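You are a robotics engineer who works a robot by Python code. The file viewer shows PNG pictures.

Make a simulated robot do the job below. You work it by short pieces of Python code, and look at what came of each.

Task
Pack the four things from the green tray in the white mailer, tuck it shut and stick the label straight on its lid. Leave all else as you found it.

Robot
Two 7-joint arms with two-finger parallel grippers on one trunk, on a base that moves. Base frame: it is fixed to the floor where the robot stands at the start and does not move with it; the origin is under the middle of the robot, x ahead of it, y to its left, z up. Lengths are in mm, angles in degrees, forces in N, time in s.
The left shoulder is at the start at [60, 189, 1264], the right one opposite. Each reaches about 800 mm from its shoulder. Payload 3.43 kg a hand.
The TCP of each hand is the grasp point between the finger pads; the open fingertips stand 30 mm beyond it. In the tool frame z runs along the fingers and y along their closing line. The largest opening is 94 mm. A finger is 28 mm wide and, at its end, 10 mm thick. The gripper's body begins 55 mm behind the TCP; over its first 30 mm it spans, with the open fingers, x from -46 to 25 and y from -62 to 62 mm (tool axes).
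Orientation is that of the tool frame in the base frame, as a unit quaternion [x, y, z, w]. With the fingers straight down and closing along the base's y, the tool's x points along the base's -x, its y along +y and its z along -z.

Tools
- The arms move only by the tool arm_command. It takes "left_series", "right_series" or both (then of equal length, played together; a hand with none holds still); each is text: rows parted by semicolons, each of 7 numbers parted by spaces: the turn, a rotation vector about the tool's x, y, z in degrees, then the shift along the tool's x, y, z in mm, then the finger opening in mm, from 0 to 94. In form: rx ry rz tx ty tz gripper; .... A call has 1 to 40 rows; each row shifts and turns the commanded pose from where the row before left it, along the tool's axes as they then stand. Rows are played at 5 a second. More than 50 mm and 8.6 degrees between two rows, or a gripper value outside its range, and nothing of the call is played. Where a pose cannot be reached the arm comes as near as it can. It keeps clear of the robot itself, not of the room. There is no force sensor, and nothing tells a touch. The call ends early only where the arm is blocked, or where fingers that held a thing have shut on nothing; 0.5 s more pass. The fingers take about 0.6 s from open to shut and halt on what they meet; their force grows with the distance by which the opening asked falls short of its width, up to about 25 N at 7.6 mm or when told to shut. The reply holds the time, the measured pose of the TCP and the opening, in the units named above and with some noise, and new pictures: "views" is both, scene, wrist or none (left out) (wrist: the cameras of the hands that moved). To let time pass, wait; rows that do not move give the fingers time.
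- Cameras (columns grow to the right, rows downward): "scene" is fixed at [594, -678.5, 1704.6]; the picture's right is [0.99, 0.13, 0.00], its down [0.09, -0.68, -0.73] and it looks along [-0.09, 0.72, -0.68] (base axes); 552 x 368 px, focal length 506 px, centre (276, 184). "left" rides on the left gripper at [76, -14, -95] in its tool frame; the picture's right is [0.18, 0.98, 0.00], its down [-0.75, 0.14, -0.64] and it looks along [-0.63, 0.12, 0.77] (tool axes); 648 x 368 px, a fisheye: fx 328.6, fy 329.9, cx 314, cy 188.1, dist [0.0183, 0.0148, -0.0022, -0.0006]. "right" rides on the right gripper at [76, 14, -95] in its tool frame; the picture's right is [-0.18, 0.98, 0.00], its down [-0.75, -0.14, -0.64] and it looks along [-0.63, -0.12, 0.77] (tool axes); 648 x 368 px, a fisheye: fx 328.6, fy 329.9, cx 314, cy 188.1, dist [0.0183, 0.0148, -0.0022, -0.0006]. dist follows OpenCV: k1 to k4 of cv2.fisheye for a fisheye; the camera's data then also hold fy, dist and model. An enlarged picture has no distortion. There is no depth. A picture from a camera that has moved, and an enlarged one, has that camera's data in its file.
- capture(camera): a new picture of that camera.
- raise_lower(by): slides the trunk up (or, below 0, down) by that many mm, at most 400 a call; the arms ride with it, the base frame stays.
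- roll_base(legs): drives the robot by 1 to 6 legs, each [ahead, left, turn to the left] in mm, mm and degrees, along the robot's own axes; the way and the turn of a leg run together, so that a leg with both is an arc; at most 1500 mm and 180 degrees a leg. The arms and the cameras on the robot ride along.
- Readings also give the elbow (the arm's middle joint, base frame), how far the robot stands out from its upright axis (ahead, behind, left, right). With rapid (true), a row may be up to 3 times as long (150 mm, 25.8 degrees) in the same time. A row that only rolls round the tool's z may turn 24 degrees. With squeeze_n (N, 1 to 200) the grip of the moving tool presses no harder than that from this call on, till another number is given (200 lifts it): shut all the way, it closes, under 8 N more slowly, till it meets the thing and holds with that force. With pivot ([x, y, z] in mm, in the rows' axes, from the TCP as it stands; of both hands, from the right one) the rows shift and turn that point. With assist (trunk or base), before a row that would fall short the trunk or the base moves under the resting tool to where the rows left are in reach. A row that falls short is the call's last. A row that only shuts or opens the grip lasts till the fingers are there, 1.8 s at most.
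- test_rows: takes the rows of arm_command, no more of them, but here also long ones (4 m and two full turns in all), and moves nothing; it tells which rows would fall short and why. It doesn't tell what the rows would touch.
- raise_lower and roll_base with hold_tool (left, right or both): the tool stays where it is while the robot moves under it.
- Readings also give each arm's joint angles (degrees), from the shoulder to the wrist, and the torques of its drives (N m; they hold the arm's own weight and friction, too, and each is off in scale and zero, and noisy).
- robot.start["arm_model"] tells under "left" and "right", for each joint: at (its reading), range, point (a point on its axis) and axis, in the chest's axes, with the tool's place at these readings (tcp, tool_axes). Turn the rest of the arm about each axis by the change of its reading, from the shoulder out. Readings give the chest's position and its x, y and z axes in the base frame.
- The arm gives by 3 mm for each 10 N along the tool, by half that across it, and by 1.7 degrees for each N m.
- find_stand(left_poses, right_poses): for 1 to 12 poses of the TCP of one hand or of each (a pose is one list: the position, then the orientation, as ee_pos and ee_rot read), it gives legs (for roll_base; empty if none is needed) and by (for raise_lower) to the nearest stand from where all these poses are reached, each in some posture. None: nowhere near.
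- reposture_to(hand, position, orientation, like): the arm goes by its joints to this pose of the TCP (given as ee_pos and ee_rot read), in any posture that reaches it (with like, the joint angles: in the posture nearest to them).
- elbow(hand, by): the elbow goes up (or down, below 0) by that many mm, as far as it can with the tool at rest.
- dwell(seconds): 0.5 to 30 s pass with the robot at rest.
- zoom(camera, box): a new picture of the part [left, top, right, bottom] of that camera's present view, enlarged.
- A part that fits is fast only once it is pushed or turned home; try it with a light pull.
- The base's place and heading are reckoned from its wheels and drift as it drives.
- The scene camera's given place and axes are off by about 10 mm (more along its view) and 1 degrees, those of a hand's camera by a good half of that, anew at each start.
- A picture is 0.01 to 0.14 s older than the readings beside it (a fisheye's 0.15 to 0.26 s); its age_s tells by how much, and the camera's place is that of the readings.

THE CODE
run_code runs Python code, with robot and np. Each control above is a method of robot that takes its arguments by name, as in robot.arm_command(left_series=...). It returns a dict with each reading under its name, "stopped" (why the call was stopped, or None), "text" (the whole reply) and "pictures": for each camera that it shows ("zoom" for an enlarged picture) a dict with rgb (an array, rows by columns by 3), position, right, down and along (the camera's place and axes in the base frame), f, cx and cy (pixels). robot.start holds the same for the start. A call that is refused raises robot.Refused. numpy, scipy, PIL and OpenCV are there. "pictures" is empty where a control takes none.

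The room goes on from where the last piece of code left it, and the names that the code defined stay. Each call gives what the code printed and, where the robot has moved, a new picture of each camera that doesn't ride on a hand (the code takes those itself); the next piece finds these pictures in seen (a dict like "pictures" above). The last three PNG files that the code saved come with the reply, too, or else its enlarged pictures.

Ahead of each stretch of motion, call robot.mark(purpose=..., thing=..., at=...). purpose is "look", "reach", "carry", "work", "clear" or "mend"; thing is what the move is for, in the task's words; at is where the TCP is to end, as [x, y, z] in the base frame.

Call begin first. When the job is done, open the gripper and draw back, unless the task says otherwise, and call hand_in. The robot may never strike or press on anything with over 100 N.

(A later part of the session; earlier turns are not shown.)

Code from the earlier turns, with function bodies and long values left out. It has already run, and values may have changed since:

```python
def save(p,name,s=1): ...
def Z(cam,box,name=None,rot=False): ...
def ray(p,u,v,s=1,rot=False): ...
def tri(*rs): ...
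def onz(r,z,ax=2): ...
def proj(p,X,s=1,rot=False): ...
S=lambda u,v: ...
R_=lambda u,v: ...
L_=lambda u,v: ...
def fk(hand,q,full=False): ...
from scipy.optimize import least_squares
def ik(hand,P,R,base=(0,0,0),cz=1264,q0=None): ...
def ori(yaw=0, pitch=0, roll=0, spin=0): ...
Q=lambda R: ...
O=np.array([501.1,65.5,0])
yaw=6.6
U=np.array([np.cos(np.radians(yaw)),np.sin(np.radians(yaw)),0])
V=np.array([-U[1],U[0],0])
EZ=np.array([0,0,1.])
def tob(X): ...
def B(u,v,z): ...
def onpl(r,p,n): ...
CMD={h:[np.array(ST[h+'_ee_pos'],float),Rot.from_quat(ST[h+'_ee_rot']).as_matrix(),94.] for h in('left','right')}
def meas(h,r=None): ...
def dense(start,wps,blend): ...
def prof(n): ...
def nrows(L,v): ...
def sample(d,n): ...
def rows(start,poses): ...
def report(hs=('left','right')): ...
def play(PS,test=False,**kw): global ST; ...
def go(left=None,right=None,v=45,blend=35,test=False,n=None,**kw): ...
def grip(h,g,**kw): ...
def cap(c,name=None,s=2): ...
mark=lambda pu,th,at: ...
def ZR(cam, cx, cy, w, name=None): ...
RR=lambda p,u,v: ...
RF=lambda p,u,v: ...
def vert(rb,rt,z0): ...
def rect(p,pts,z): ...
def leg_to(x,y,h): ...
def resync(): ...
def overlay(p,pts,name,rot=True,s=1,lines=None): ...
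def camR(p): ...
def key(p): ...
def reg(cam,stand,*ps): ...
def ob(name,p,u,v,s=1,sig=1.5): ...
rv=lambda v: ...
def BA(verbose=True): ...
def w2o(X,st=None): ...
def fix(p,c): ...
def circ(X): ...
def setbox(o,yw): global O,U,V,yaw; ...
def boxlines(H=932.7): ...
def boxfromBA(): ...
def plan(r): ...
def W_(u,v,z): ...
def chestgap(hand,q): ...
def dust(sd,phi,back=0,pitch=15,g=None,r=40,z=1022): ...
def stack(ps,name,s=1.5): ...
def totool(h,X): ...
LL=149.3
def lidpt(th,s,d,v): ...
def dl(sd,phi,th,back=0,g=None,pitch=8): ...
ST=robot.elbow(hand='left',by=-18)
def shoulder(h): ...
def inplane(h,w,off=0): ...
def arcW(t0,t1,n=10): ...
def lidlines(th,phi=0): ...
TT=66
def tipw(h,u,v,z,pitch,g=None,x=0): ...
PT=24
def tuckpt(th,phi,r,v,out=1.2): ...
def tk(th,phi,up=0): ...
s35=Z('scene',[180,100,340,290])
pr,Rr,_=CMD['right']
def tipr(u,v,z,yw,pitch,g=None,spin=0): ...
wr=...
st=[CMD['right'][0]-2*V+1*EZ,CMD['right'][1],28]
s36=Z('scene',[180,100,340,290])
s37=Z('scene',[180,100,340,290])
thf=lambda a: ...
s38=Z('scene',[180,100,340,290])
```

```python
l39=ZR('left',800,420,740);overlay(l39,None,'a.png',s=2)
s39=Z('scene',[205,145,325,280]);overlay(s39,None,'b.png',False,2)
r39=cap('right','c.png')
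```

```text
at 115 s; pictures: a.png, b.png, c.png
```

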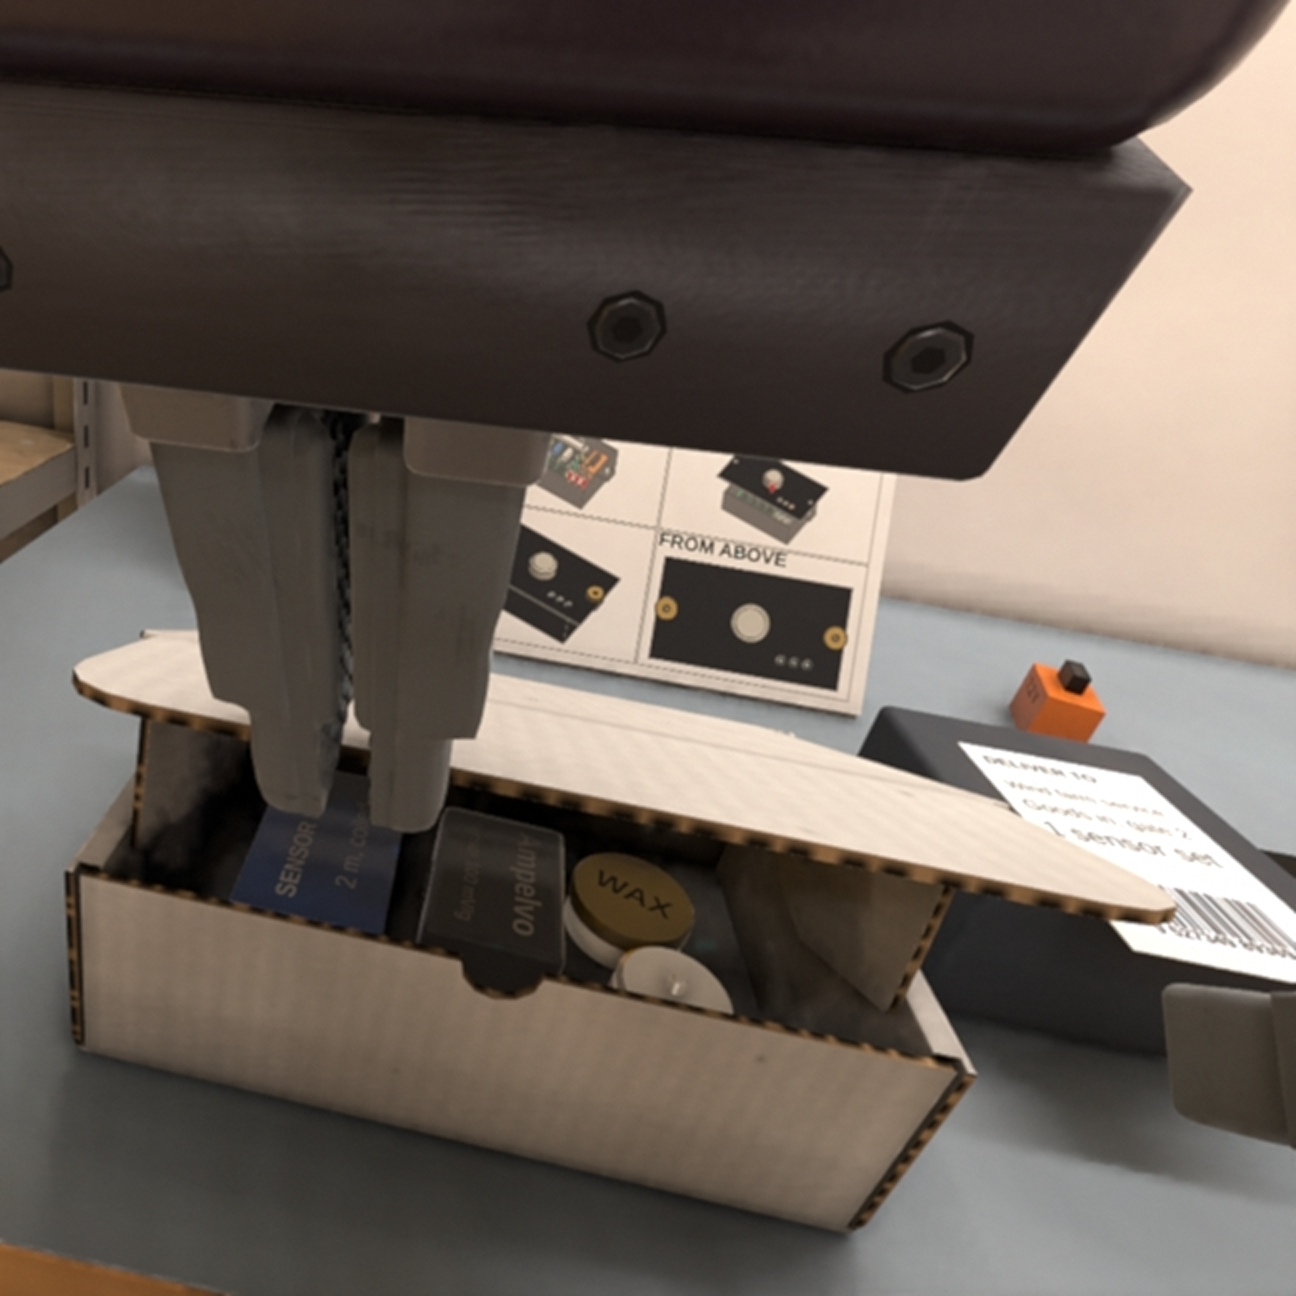

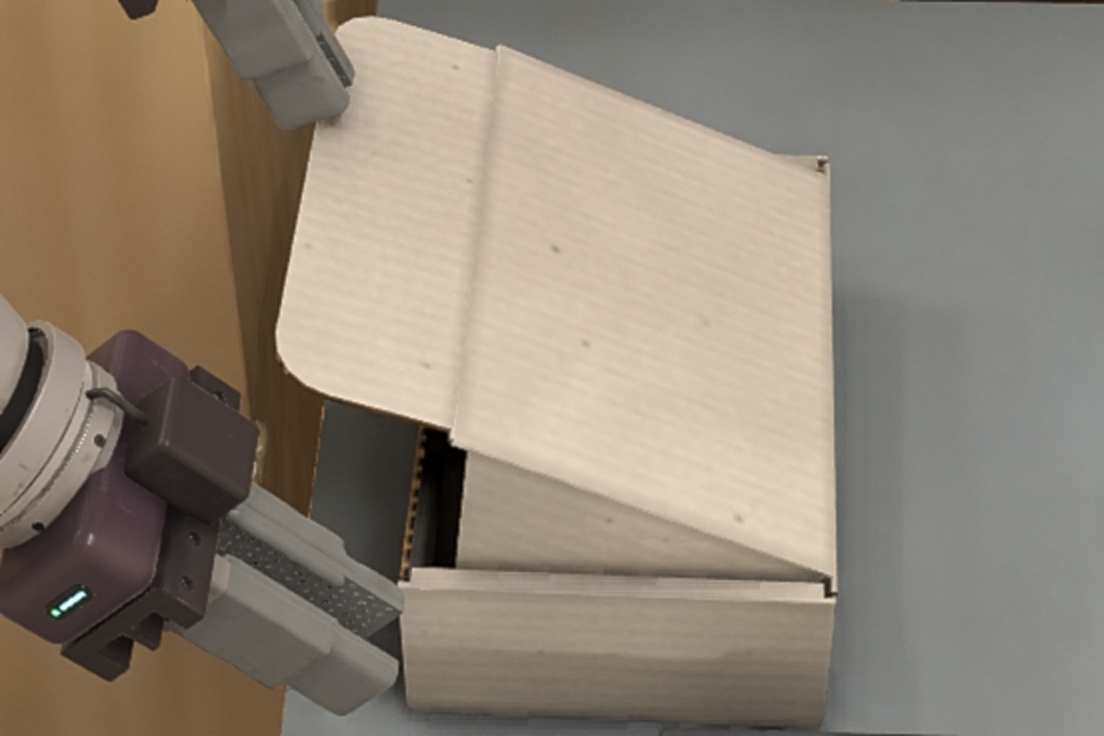

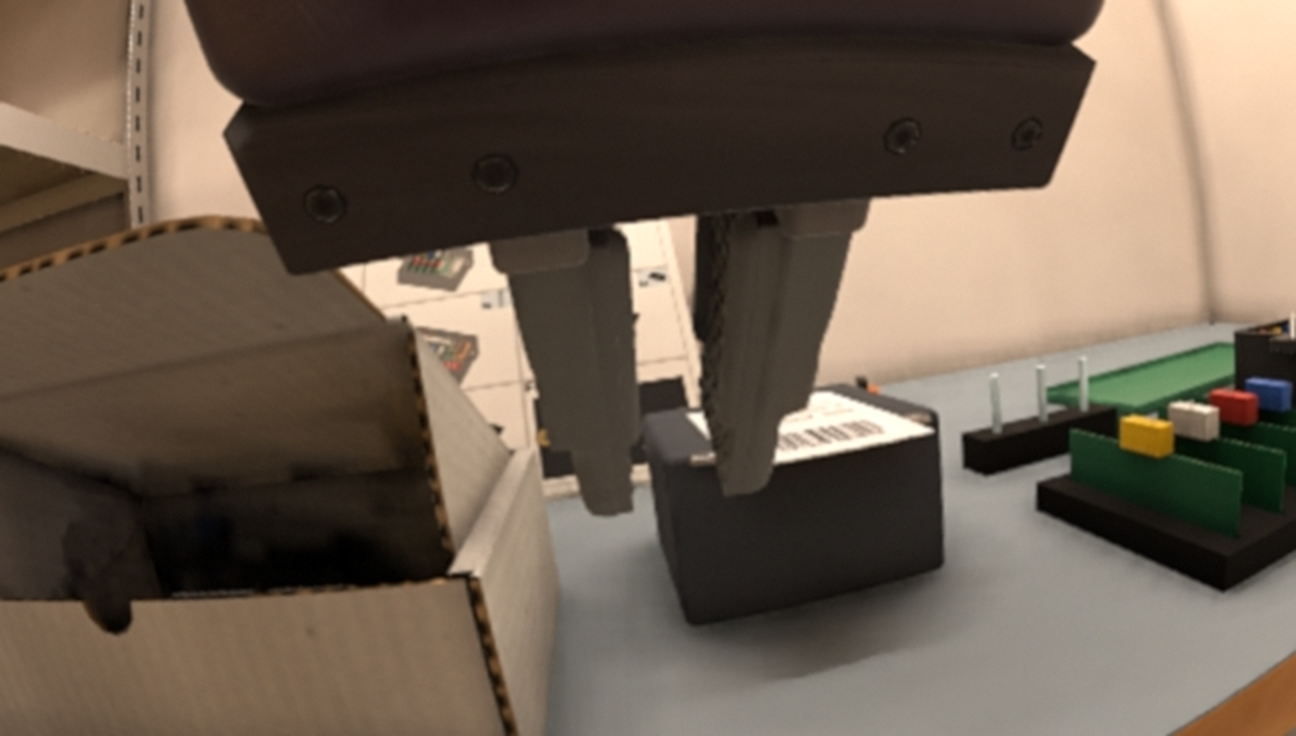

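```python
BP=dict(FLT=(-78,120,933),FRT=(-78,-120,933),BLT=(78,120,933),BRT=(78,-120,933),FLB=(-77.5,119.5,859),FRB=(-77.5,-119.5,859))
def fitbox(obs,th0,ph0):
    rs=[(n,ray(fix(p,c),u,v,2,c!='scene'),1.5 if c=='scene' else 1) for n,c,p,u,v in obs];x0=np.r_[O[:2],yaw,th0,ph0]
    def f(x):
        setbox(x[:2],x[2]);r=[]
        for n,(o,d),s in rs:
            if n in('edge','crease'):
                X=tuckpt(x[3],x[4],TT if n=='edge' else 0,0,0);m=np.cross(V,d);r+=[(X-o)@m/np.linalg.norm(m)/s,0,0]
            else:
                X=B(*BP[n]) if n in BP else lidpt(x[3],LL,0,{'CL':108,'CR':-108}[n]);r+=list(np.cross(X-o,d)/s)
        return np.r_[r,(x-x0)*1e-3]
    s=least_squares(f,x0);r=f(s.x);print(np.round(s.x,2).tolist(),np.linalg.norm(r[:-5].reshape(-1,3),axis=1));return s.x[3:]
TH,PH=fitbox([('FLT','left',l39,65,871),('FRT','left',l39,977,1075),('FLB','left',l39,73,1048),('FRB','left',l39,858,1231),('edge','left',l39,600,806),('edge','left',l39,950,886),('CL','left',l39,141,634),
('FRT','scene',s39,401,587),('BRT','scene',s39,837,597),('BLT','scene',s39,829,156),('CL','scene',s39,498,47),('CR','scene',s39,451,440),('edge','scene',s39,292,250),('FRT','right',r39,481,575),('edge','right',r39,100,243),('CR','right',r39,407,319)],25,8)
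def sp(th,phi,back=0,lean=0,sgn=1,g=None,r=50,v=-80):
    c=tuckpt(th,phi,r,v,0);er=tuckpt(th,phi,r+1,v,0)-c;l=np.radians(lean)
    z=V*np.cos(l)+er*np.sin(l);x=sgn*(er*np.cos(l)-V*np.sin(l));R=np.c_[x,np.cross(z,x),z]
    return (c-(30+back)*z,R,g)
bs=ST['robot x, y, heading']
for sgn,q0 in((1,[5,90,20,50,90,-90,-90]),(-1,[5,90,20,50,90,-90,90]),(1,[5,90,20,50,-90,-90,90]),(-1,[5,90,20,50,-90,-90,-90])):
    print(sgn)
    for a in [(TH,PH,45,0),(TH,PH,0,0),(30,45,0,5),(32,88,0,15),(32,88,40,15)]:
        q0,e1,e2=ik('right',*sp(*a,sgn)[:2],bs,1398,q0);print('  ',q0.round(),round(e1),round(e2))
```

```text
[503.95, 58.66, 4.72, 25.27, 5.83] [0.6 1.6 1.1 0.6 0.  1.2 0.3 0.5 0.6 1.  1.  0.3 0.2 1.7 1.4 1.4]
1
   [  8.  91. -12.  93.  85.  55. -62.] 12 36
   [  1.  91. -12.  90.  90.  55. -60.] 10 35
   [  1.  95. -12.  85.  86.  55. -93.] 13 35
   [   1.   99.  -12.   75.   80.   55. -128.] 16 26
   [   5.   97.  -12.   77.   77.   55. -129.] 19 27
-1
   [  8.  91. -12.  93.  85.  55. 118.] 12 36
   [  1.  91. -12.  90.  90.  55. 120.] 10 35
   [  1.  95. -12.  85.  86.  55.  87.] 13 35
   [  1.  99. -12.  75.  80.  55.  52.] 16 26
   [  5.  97. -12.  77.  77.  55.  51.] 19 27
1
   [  14.  114.    3.   34. -101.  -96.  138.] 0 0
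   [  8. 111.   6.  37. -96. -93. 136.] 0 0
   [  7. 131. -12.  20. -99. -95. 116.] 4 1
   [   6.  128.  -12.   20. -108.  -87.   78.] 11 3
   [  10.  126.  -12.   20. -111.  -90.   79.] 13 4
-1
   [  14.  114.    3.   34. -101.  -96.  -42.] 0 0
   [  8. 111.   6.  37. -96. -93. -44.] 0 0
   [  7. 131. -12.  20. -99. -95. -64.] 4 1
   [   6.  128.  -12.   20. -108.  -87. -102.] 11 3
   [  10.  126.  -12.   20. -111.  -90. -101.] 13 4
at 115 s; pictures: none, as the robot has not moved
```

```python
def fkw(h,q,dz=0):
    c=np.array(ST['chest position'])+[0,0,dz];A=np.array(ST['chest axes']).T;p,R=fk(h,q);return c+A@p,A@R
qn=np.array(ST['right_joint angles']);print(fkw('right',qn)[0],ST['right_ee_pos'])
for cz in(1398,1370,1345):
    q0=[14,105,10,40,-101,-96,138];print(cz)
    for a in [(TH,PH,45,-12),(TH,PH,0,-12),(30,45,0,-8),(32,88,0,0),(32,88,40,0)]:
        q0,e1,e2=ik('right',*sp(*a)[:2],bs,cz,q0);print('  ',q0.round(),round(e1),round(e2))
q1=ik('right',*sp(TH,PH,45,-12)[:2],bs,1398,[14,90,35,40,-101,-96,138])[0];print(q1)
jp=[fkw('right',qn+(q1-qn)*t) for t in np.linspace(0,1,11)]
for p,R in jp: print(tob(p+30*R[:,2]),tob(p+R@[76,14,-95]))
```

```text
[ 414.5 -119.6  981.8] [415.2, -118.6, 980.0]
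1398
   [ 15.  94.  21.  53. -93. -87. 122.] 0 0
   [  8.  95.  20.  52. -87. -85. 122.] 0 0
   [  8. 112.  11.  32. -89. -92.  99.] 0 0
   [  7. 133. -12.  20. -95. -90.  73.] 15 4
   [ 12. 133. -12.  20. -98. -93.  73.] 17 5
1370
   [ 15.  87.  23.  60. -93. -86. 120.] 0 0
   [  8.  88.  22.  59. -86. -85. 120.] 0 0
   [  8. 102.  17.  41. -89. -92.  95.] 0 0
   [  7. 131. -12.  20. -95. -93.  75.] 5 2
   [ 12. 131. -12.  20. -98. -95.  75.] 8 2
1345
   [ 15.  81.  24.  65. -93. -86. 119.] 0 0
   [  8.  82.  24.  65. -86. -85. 119.] 0 0
   [  8.  94.  20.  48. -89. -92.  92.] 0 0
   [  7. 117.   2.  23. -95. -94.  71.] 0 0
   [ 12. 126.  -8.  19. -99. -98.  76.] 0 0
[ 14.5  88.6  36.7  37.7 -93.5 -86.9 126.1]
[ -82.6 -169.9  960.6] [-225.  -158.5  994.9]
[-103.6 -189.8  922.8] [-234.8 -169.4  985.8]
[-129.1 -197.2  893.6] [-244.1 -174.5  982.1]
[-154.1 -192.7  874.4] [-250.8 -175.4  983.7]
[-174.2 -178.3  866.1] [-253.3 -174.3  989.9]
[-186.  -157.8  869. ] [-251.1 -173.5  999.8]
[-187.5 -135.8  882.7] [-244.6 -175.1 1012.3]
[-178.9 -117.2  906.2] [-235.2 -181.  1026.1]
[-161.8 -106.7  938. ] [-224.4 -192.  1040.1]
[-139.7 -107.9  976. ] [-214.2 -208.3 1053.1]
[-116.9 -122.6 1017.6] [-206.4 -229.4 1064.2]
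at 115 s; pictures: none, as the robot has not moved
```

```python
pe,Re,_=sp(TH,PH,50,-12);pe=pe+[0,0,55]
q1=ik('right',pe,Re,bs,1398,[14,75,40,45,-95,-88,125])[0];print(q1)
def wristpath(h,qa,qb,tipf,n=20):
    out=[];q=qa.copy()
    for t in np.linspace(0,1,n+1)[1:]:
        ql=qa+(qb-qa)*t
        def f(x):
            p,R=fkw(h,np.r_[x,ql[4:]]);return np.r_[p+30*R[:,2]-tipf(t),0.05*(x-ql[:4])]
        x=least_squares(f,q[:4]).x;q=np.r_[x,ql[4:]];p,R=fkw(h,q);u_,_,vt=np.linalg.svd(R);out.append((p,u_@vt,q))
    return out
t0_=CMD['right'][0]+30*CMD['right'][1][:,2];t1_=pe+30*Re[:,2]
WP=wristpath('right',qn,q1,lambda t:t0_+(t1_-t0_)*t+4*t*(1-t)*(-25*V-15*EZ))
for p,R,q in WP[1::2]: print(tob(p+30*R[:,2]),tob(p+R@[76,14,-95]),q.round(),round(chestgap('right',q)))
wp=[(p,R,None) for p,R,q in WP[:-1]]+[(pe,Re,22)]
_=go(right=wp,test=True,blend=0,v=46)
```

```text
[ 15.3  73.3  43.4  48.6 -94.1 -86.9 123.9]
[ -84.7 -175.1  965.9] [-219.7 -158.8 1021.8] [ -15.   37.   93.   31. -149.   18.  166.] 48
[ -88.1 -178.   973.1] [-212.4 -160.7 1049.6] [ -12.   34.   87.   36. -143.    6.  161.] 67
[ -91.6 -178.9  981.4] [-203.4 -166.  1075.8] [  -8.   34.   81.   40. -137.   -5.  156.] 89
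[ -95.  -177.7  990.9] [-194.5 -175.3 1099.1] [  -3.   36.   75.   43. -131.  -17.  152.] 111
[ -98.4 -174.6 1001.7] [-187.4 -188.5 1117.8] [   1.   39.   69.   45. -125.  -29.  147.] 131
[-101.8 -169.5 1013.6] [-183.6 -203.9 1130.7] [   6.   44.   63.   46. -119.  -40.  142.] 146
[-105.3 -162.3 1026.7] [-184.  -219.1 1137. ] [  11.   50.   58.   47. -113.  -52.  138.] 159
[-108.7 -153.2 1041.1] [-188.6 -231.2 1136.6] [  14.   57.   53.   48. -106.  -64.  133.] 167
[-112.1 -142.  1056.6] [-196.5 -237.3 1130.2] [  16.   65.   48.   48. -100.  -75.  129.] 170
[-115.6 -128.9 1073.3] [-205.6 -235.4 1119.6] [ 15.  73.  43.  48. -94. -87. 124.] 169
every row is in reach
at 115 s; pictures: scene
```

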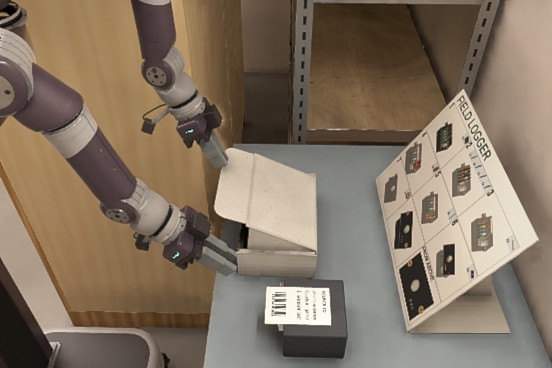

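```python
mark('reach','tuck flap of the white mailer',sp(TH,PH,0,-12)[0])
go(right=wp,blend=0,v=46)
ST=robot.raise_lower(by=-55,hold_tool='left');CMD['right'][0]=CMD['right'][0]-[0,0,55];report()
r40=cap('right','a.png');l40=cap('left','c.png')
s40=Z('scene',[180,100,340,290]);overlay(fix(s40,'scene'),None,'b.png',False,2,boxlines()[:1]+lidlines(TH,PH))
overlay(fix(r40,'right'),None,'a.png',True,2,boxlines()[:1]+lidlines(TH,PH))
```

```text
right pos [ 395.9 -109.1 1076.3] err [-0.  -0.1  0.9] rot err [ 0.1 -0.  -0.1] open 21.9 q [15.6, 67.0, 65.1, 24.5, -94.4, -87.5, 132.3]
t 118.9 stopped None chest [-81.2, -65.5, 1395.5] base [-83.9, -65.2, 5.5]
left pos [ 369.2   92.4 1049.6] err [-0.5 -2.5  0.4] rot err [ 0.2  0.  -0. ] open 6.3 q [-11.1, 42.0, 22.3, 109.7, 1.9, -18.0, 8.2]
right pos [ 395.1 -111.  1019.9] err [-0.8 -2.  -0.5] rot err [ 0.1 -0.  -0.1] open 21.9 q [15.6, 69.0, 64.6, 22.9, -94.4, -87.6, 132.5]
t 120.3 stopped None chest [-81.1, -65.5, 1348.0] base [-83.9, -65.2, 5.5]
at 120 s; pictures: scene, c.png, b.png, a.png
```

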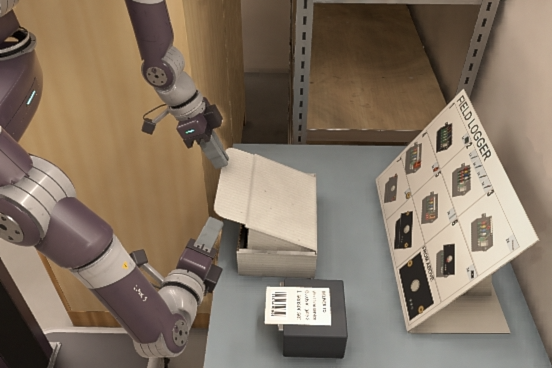

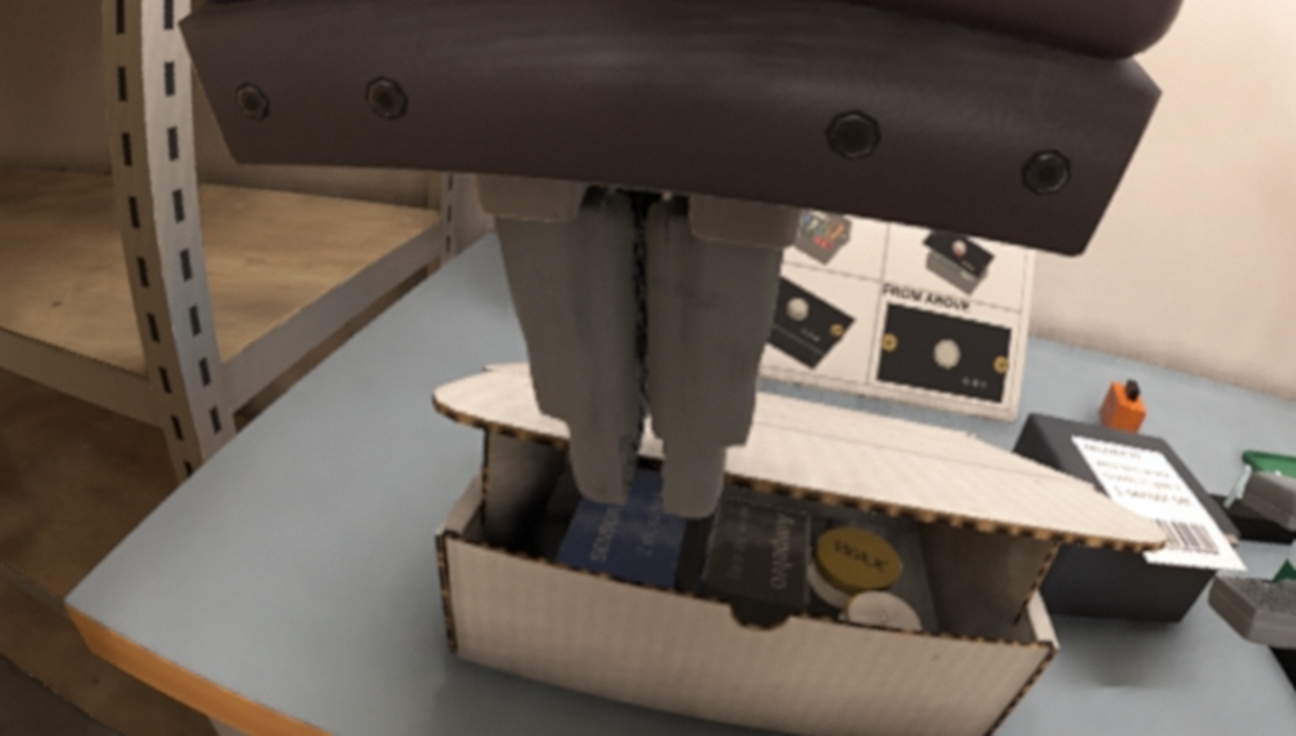

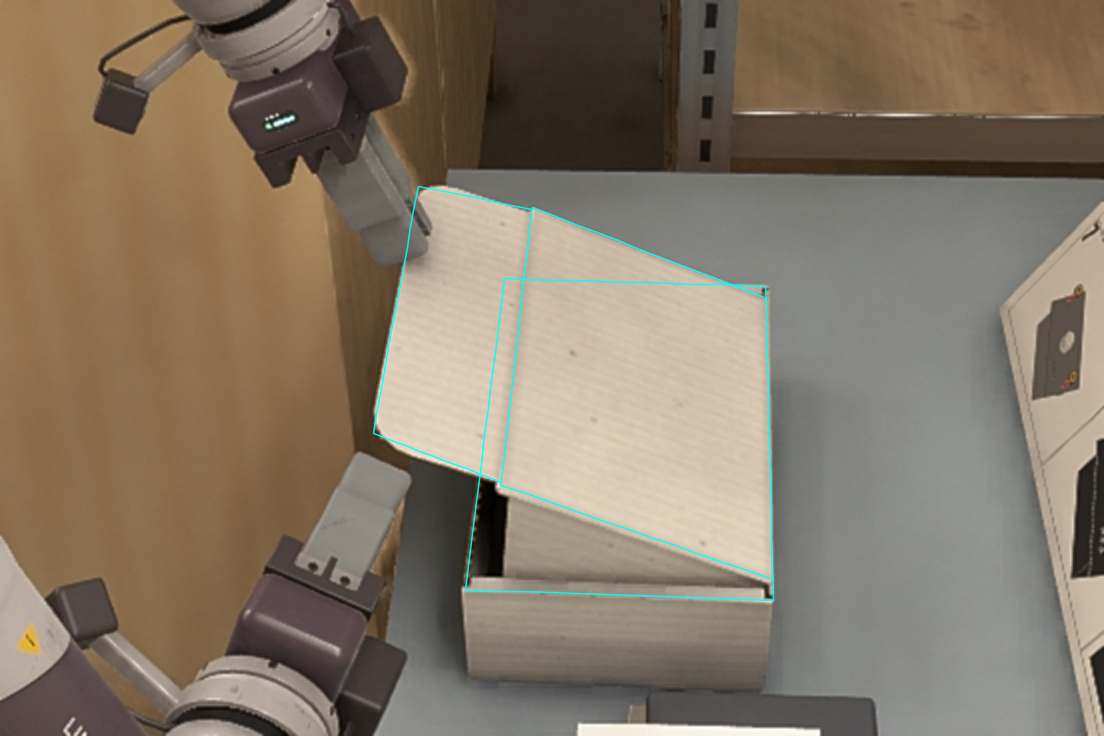

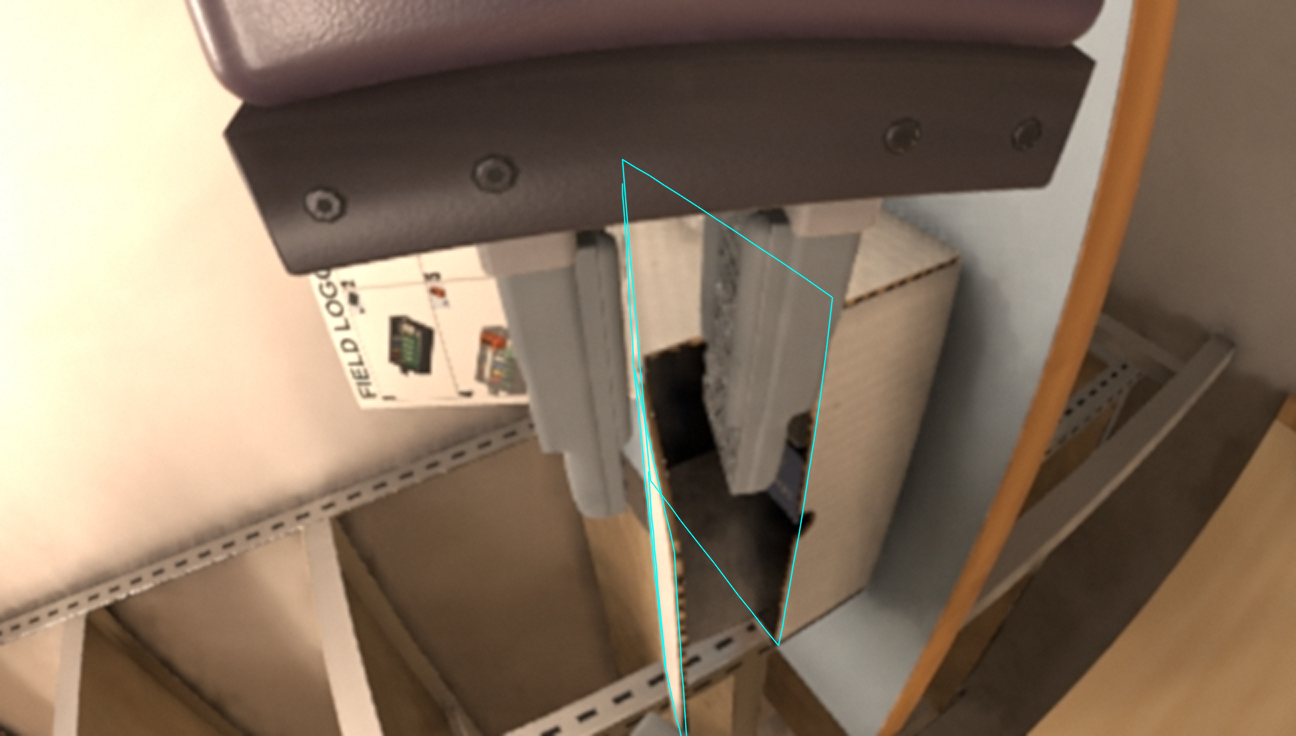

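```python
th2=lambda a:np.interp(a,[PH,50,92],[TH,29,29.5])
for ln in(-12,-6):
    print(ln,end=' ');go(right=[sp(TH,PH,0,ln)]+[sp(th2(a),a,0,ln) for a in range(10,91,5)]+[sp(29.5,90,45,ln)],test=True,blend=0,v=40)
```

```text
-12 right hand would fall short: row 13, 14, 15, 16 (row 13: the arm would meet the robot's body; short by 6.0 mm and 6.0 degrees; the last pose is in reach with the trunk moved by -100.0 mm; with assist the robot looks for a place from which the rows are in reach)
-6 right hand would fall short: row 13, 14, 15, 16 (row 13: the arm would meet the robot's body; short by 3.0 mm and 3.0 degrees; the last pose is in reach with the trunk moved by -100.0 mm; with assist the robot looks for a place from which the rows are in reach)
at 120 s; pictures: scene
```

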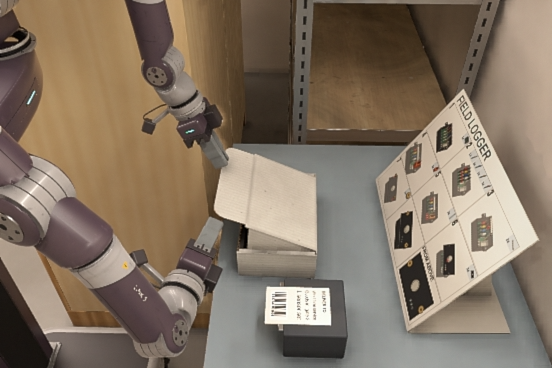

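```python
for ln in(0,8,15):
    print(ln,end=' ');go(right=[sp(TH,PH,0,ln)]+[sp(th2(a),a,0,ln) for a in range(10,91,5)]+[sp(29.5,90,35,ln)],test=True,blend=0,v=40)
for cz in(1348,1300,1260):
  for ln in(-12,0,10): print(cz,ln,ik('right',*sp(29.5,90,35,ln)[:2],bs,cz,[10,90,40,20,-95,-90,70]))
  print(chestgap('left',ik('left',*CMD['left'][:2],bs,cz,ST['left_joint angles'])[0]))
```

```text
0 right hand would fall short: row 14, 15, 16 (row 14: the arm would meet the robot's body; short by 4.0 mm and 5.0 degrees; the last pose is in reach with the trunk moved by -100.0 mm; with assist the robot looks for a place from which the rows are in reach)
8 right hand would fall short: row 18 (row 18: the arm would meet the robot's body; short by 4.0 mm and 0.0 degrees; the last pose is in reach with the trunk moved by -100.0 mm; with assist the robot looks for a place from which the rows are in reach)
15 right hand would fall short: row 5 (row 5: the arm is stretched; short by 4.0 mm and 2.0 degrees; another posture of the arm reaches the last pose; with assist the robot looks for a place from which the rows are in reach)
1348 -12 (array([ 11.7, 135. , -12.2,  19.6, -87.2, -98.7,  68.5]), np.float64(8.818432384182817), np.float64(2.5627463713495158))
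1348 0 (array([ 11.7, 129.7, -11.9,  19.5, -97.9, -96.5,  71.9]), np.float64(2.8377022382017145), np.float64(0.8263625136062552))
1348 10 (array([  10.6,  118.4,   -0.4,   16.1, -106.6,  -94.3,   74.1]), np.float64(0.0724557317193903), np.float64(0.02131256727823236))
113.1187777273008
1300 -12 (array([  11.5,  110.6,   20.3,   13.4,  -87.7, -101.2,   66.5]), np.float64(0.013749061323725545), np.float64(0.004299600556424709))
1300 0 (array([ 11.6,  99.2,  27.6,  14.2, -98.5, -96.8,  68.1]), np.float64(0.006064767425146016), np.float64(0.0019827994247077463))
1300 10 (array([  10.6,   91.9,   30.4,   15.4, -106.8,  -93.3,   70.7]), np.float64(0.0033520906846661244), np.float64(0.0011870839605487543))
114.42081275149172
1260 -12 (array([  11.5,   92.5,   38. ,   16.8,  -88.3, -101.3,   63.4]), np.float64(0.0007260910358257845), np.float64(0.000645153590697626))
1260 0 (array([ 11.6,  84.1,  40.1,  18.8, -98.7, -96.5,  66.1]), np.float64(0.001332012548524411), np.float64(0.00020109303066691875))
1260 10 (array([  10.6,   78.5,   40.2,   20.1, -106.9,  -93. ,   69.6]), np.float64(0.002192500596723983), np.float64(0.0005864553439777257))
121.16585788277649
at 120 s; pictures: scene
```

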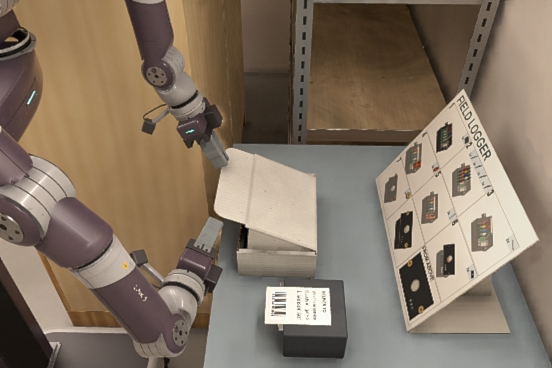

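```python
S2=lambda a,back=0,g=None,ln=10:sp(th2(a),a,back,ln,1,g,52,-80)
go(right=[S2(PH)]+[S2(a) for a in range(10,89,6)]+[S2(88,34,None,17)],test=True,blend=0,v=40)
mark('reach','tuck flap of the white mailer',S2(PH)[0])
go(right=[S2(PH,12,18,6),S2(PH,0,13)],v=35,blend=10)
grip('right',6.3)
mark('work','tuck flap of the white mailer',S2(88)[0])
go(right=[S2(a) for a in range(9,46,3)],blend=0,v=32)
r41=cap('right');l41=cap('left','c.png')
s41=Z('scene',[180,100,340,290]);overlay(fix(s41,'scene'),None,'b.png',False,2,boxlines()[:1]+lidlines(th2(45),45))
overlay(fix(r41,'right'),None,'a.png',True,2,boxlines()[:1]+lidlines(th2(45),45))
```

```text
every row is in reach
right pos [ 409.8  -60.8 1013.9] err [-0.8 -1.8  0.1] rot err [0.2 0.2 0.2] open 11.9 q [7.0, 103.1, 21.9, 15.5, -100.1, -102.6, 148.2]
t 122.1 stopped None chest [-81.0, -65.2, 1344.2] base [-83.9, -65.2, 5.5]
right pos [ 409.6  -60.7 1013.7] err [-1.  -1.7 -0.1] rot err [ 0.2  0.2 -0.2] open 6.1 q [7.1, 102.3, 23.0, 15.8, -99.8, -102.3, 147.7]
t 122.7 stopped None chest [-81.0, -65.1, 1344.2] base [-83.9, -65.2, 5.5]
right pos [411.8 -59.9 992.9] err [-1.9 -1.2  0.2] rot err [0.1 0.5 0.2] open 8.7 q [7.1, 103.4, 20.8, 16.1, -104.0, -97.9, 112.4]
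t 125.0 stopped None chest [-79.9, -66.2, 1344.0] base [-83.8, -65.2, 5.5]
at 125 s; pictures: scene, c.png, b.png, a.png
```

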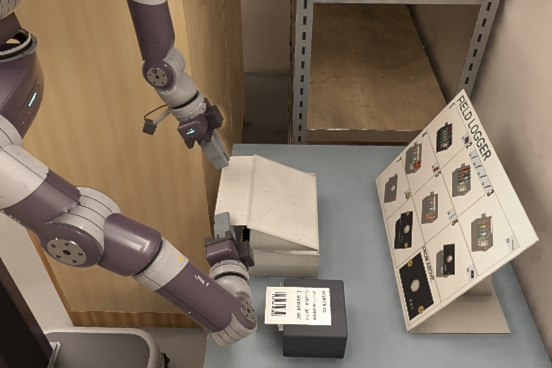

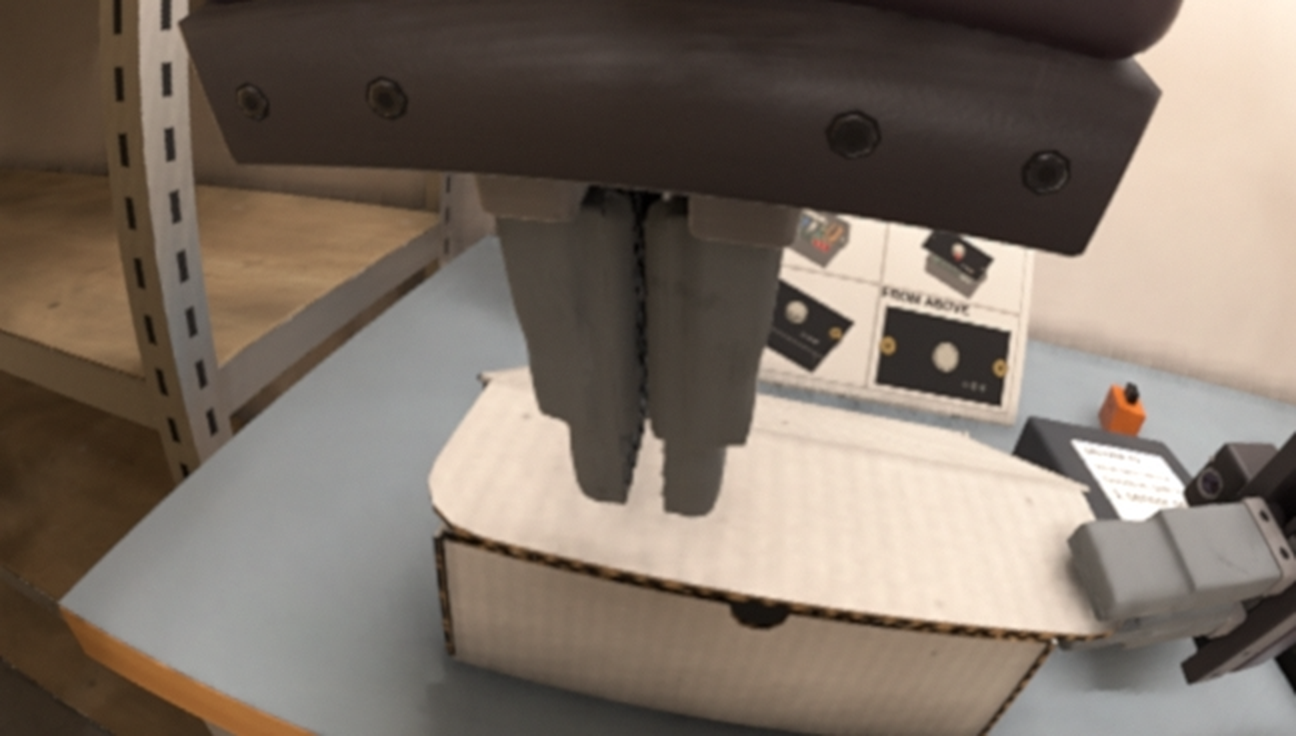

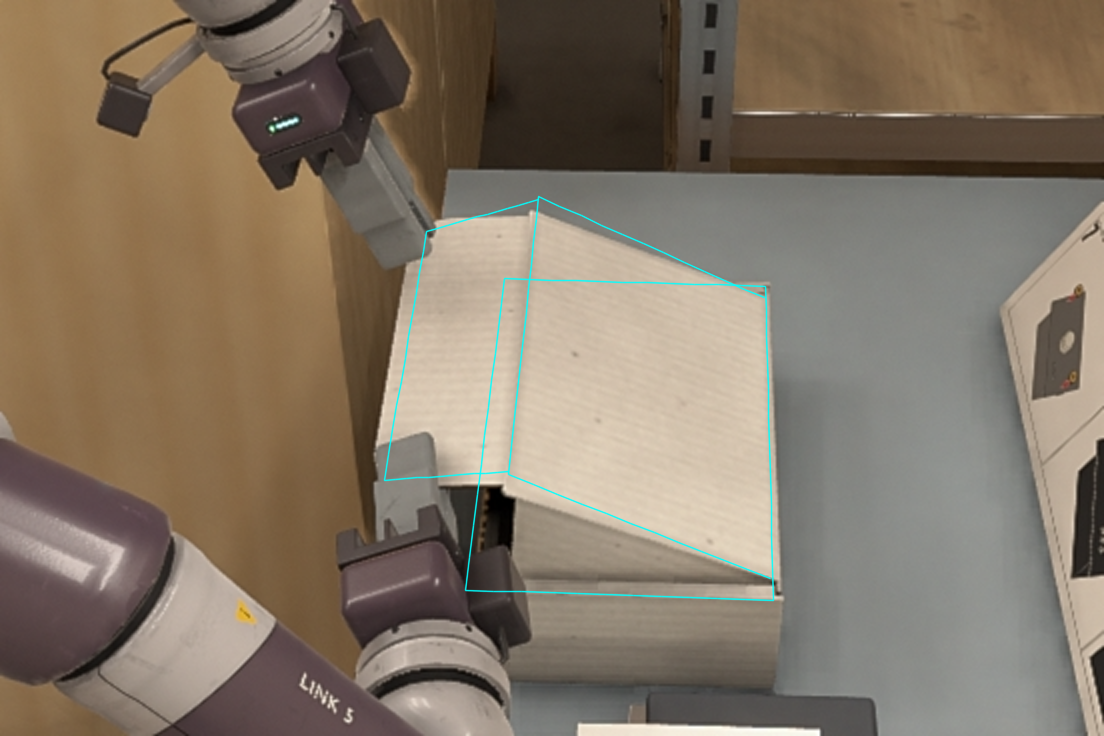

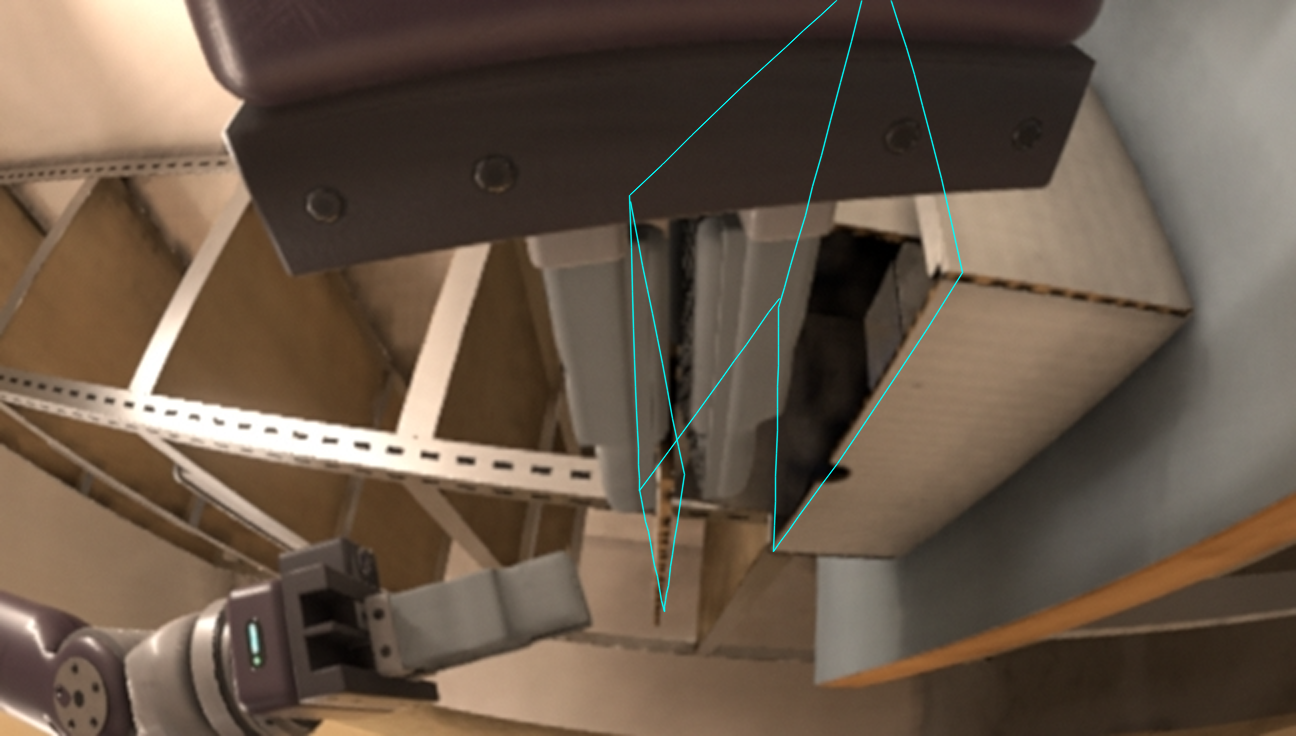

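```python
grip('right',0)
go(right=[S2(a) for a in range(48,67,3)],blend=0,v=32)
r42=cap('right');l42=cap('left','c.png')
s42=Z('scene',[180,120,340,290]);overlay(fix(s42,'scene'),None,'b.png',False,2,boxlines()[:1]+lidlines(th2(66),66))
overlay(fix(r42,'right'),None,'a.png',True,2,boxlines()[:1]+lidlines(th2(66),66))
```

```text
right pos [412.3 -59.  993.6] err [-1.4 -0.3  0.9] rot err [ 0.1  0.6 -0.2] open 2.0 q [7.0, 102.3, 22.0, 16.5, -103.7, -97.6, 112.0]
t 126.5 stopped None chest [-79.5, -66.2, 1344.0] base [-83.9, -65.2, 5.5]
right pos [421.3 -58.3 978.7] err [-0.6 -0.3 -0.6] rot err [ 0.2  0.7 -0.1] open 2.0 q [6.9, 103.9, 19.1, 17.3, -104.4, -94.3, 92.4]
t 128.0 stopped None chest [-79.7, -64.5, 1341.0] base [-83.9, -65.2, 5.5]
at 128 s; pictures: scene, c.png, b.png, a.png
```

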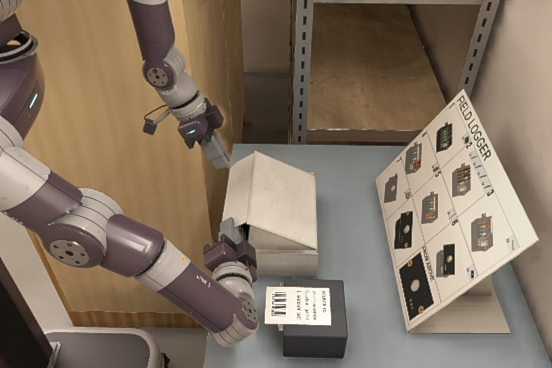

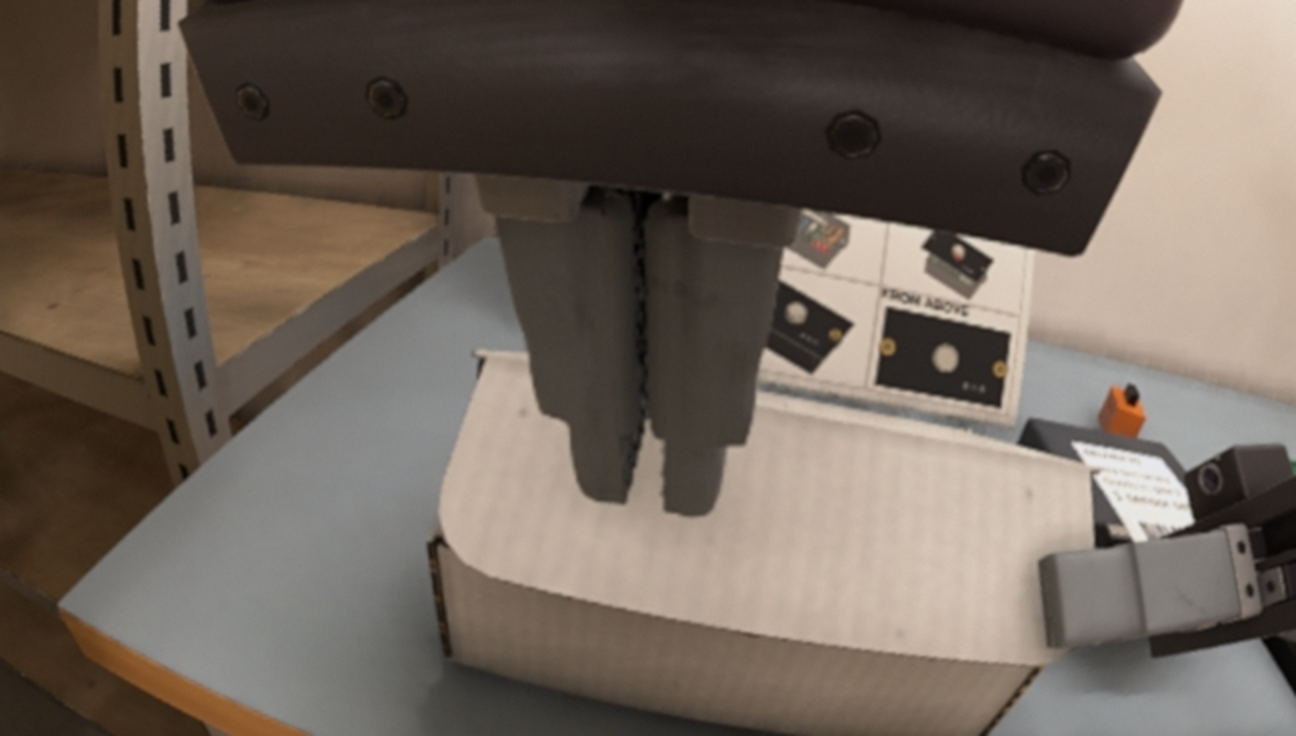

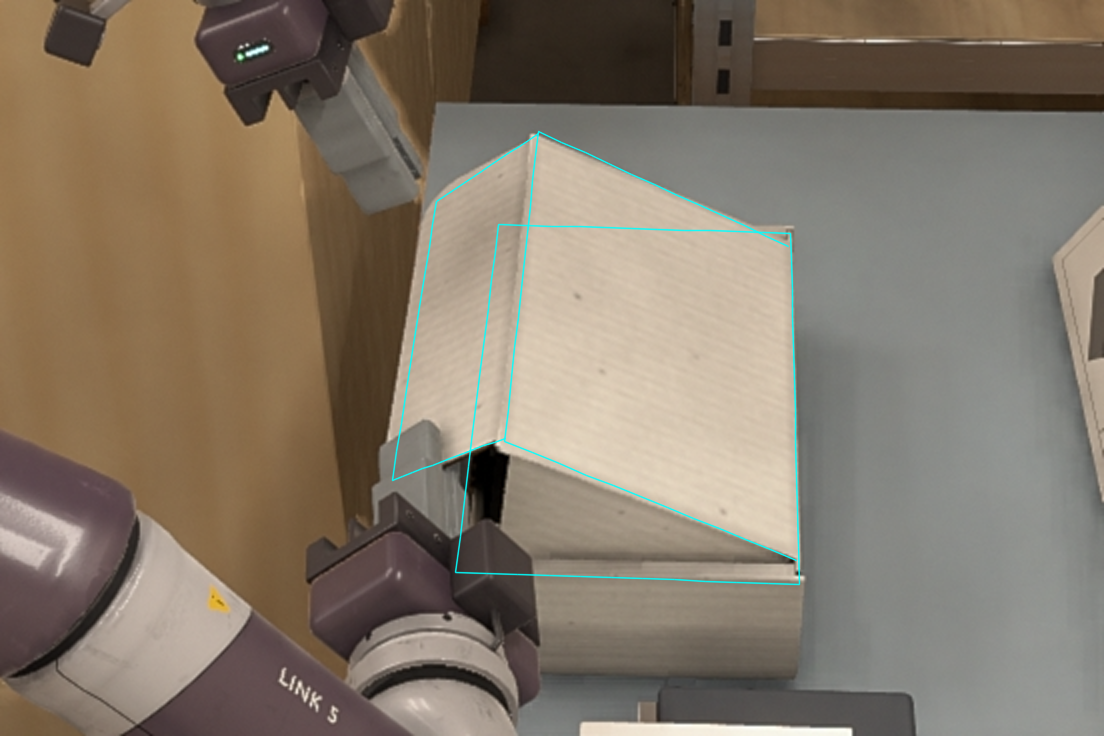

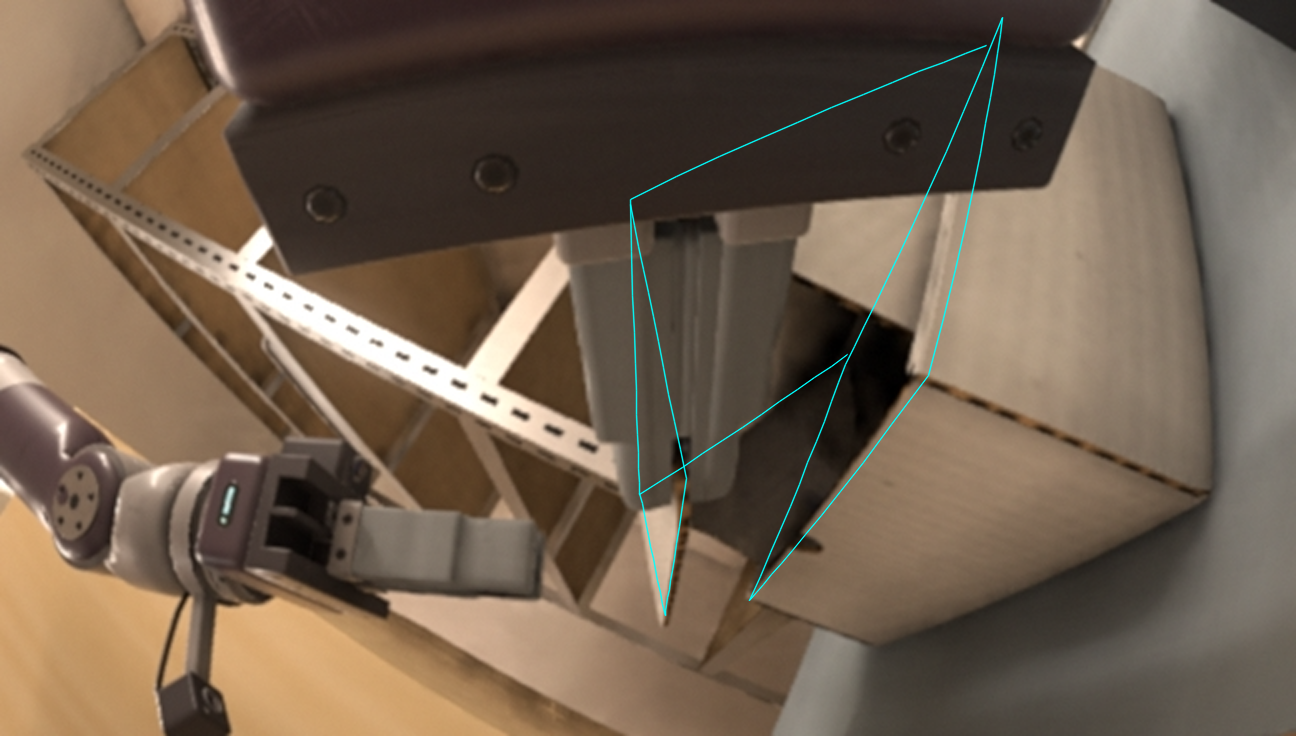

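```python
VT=42
def tk2(th,phi,gap=0,r=55):
    c=tob(tuckpt(th,phi,r,VT,1.5+gap));return tipw('left',c[0],c[1],c[2],PT,None,-13)
wl=[tk2(29.5,90,12)];wr_=[S2(a) for a in range(69,91,3)]
go(left=wl,right=wr_,blend=0,v=28,test=True)
go(left=wl,right=wr_,blend=0,v=28)
r43=cap('right');l43=cap('left');overlay(fix(l43,'left'),None,'c.png',True,2)
s43=Z('scene',[205,145,325,280]);overlay(fix(s43,'scene'),None,'b.png',False,2)
overlay(fix(r43,'right'),None,'a.png',True,2)
```

```text
every row is in reach
left pos [383.3  91.9 989.5] err [-1.1 -1.   0.5] rot err [-0.1 -0.1  0.3] open 6.4 q [-10.8, 57.7, 12.6, 107.4, 0.6, -21.8, 8.6]
right pos [434.9 -56.8 968. ] err [-1.7  0.   0.8] rot err [ 0.1  0.5 -0.5] open 2.0 q [6.8, 106.1, 17.5, 15.1, -103.5, -90.4, 70.7]
t 130.4 stopped None chest [-78.2, -65.6, 1340.0] base [-83.9, -65.2, 5.5]
at 130 s; pictures: scene, c.png, b.png, a.png
```

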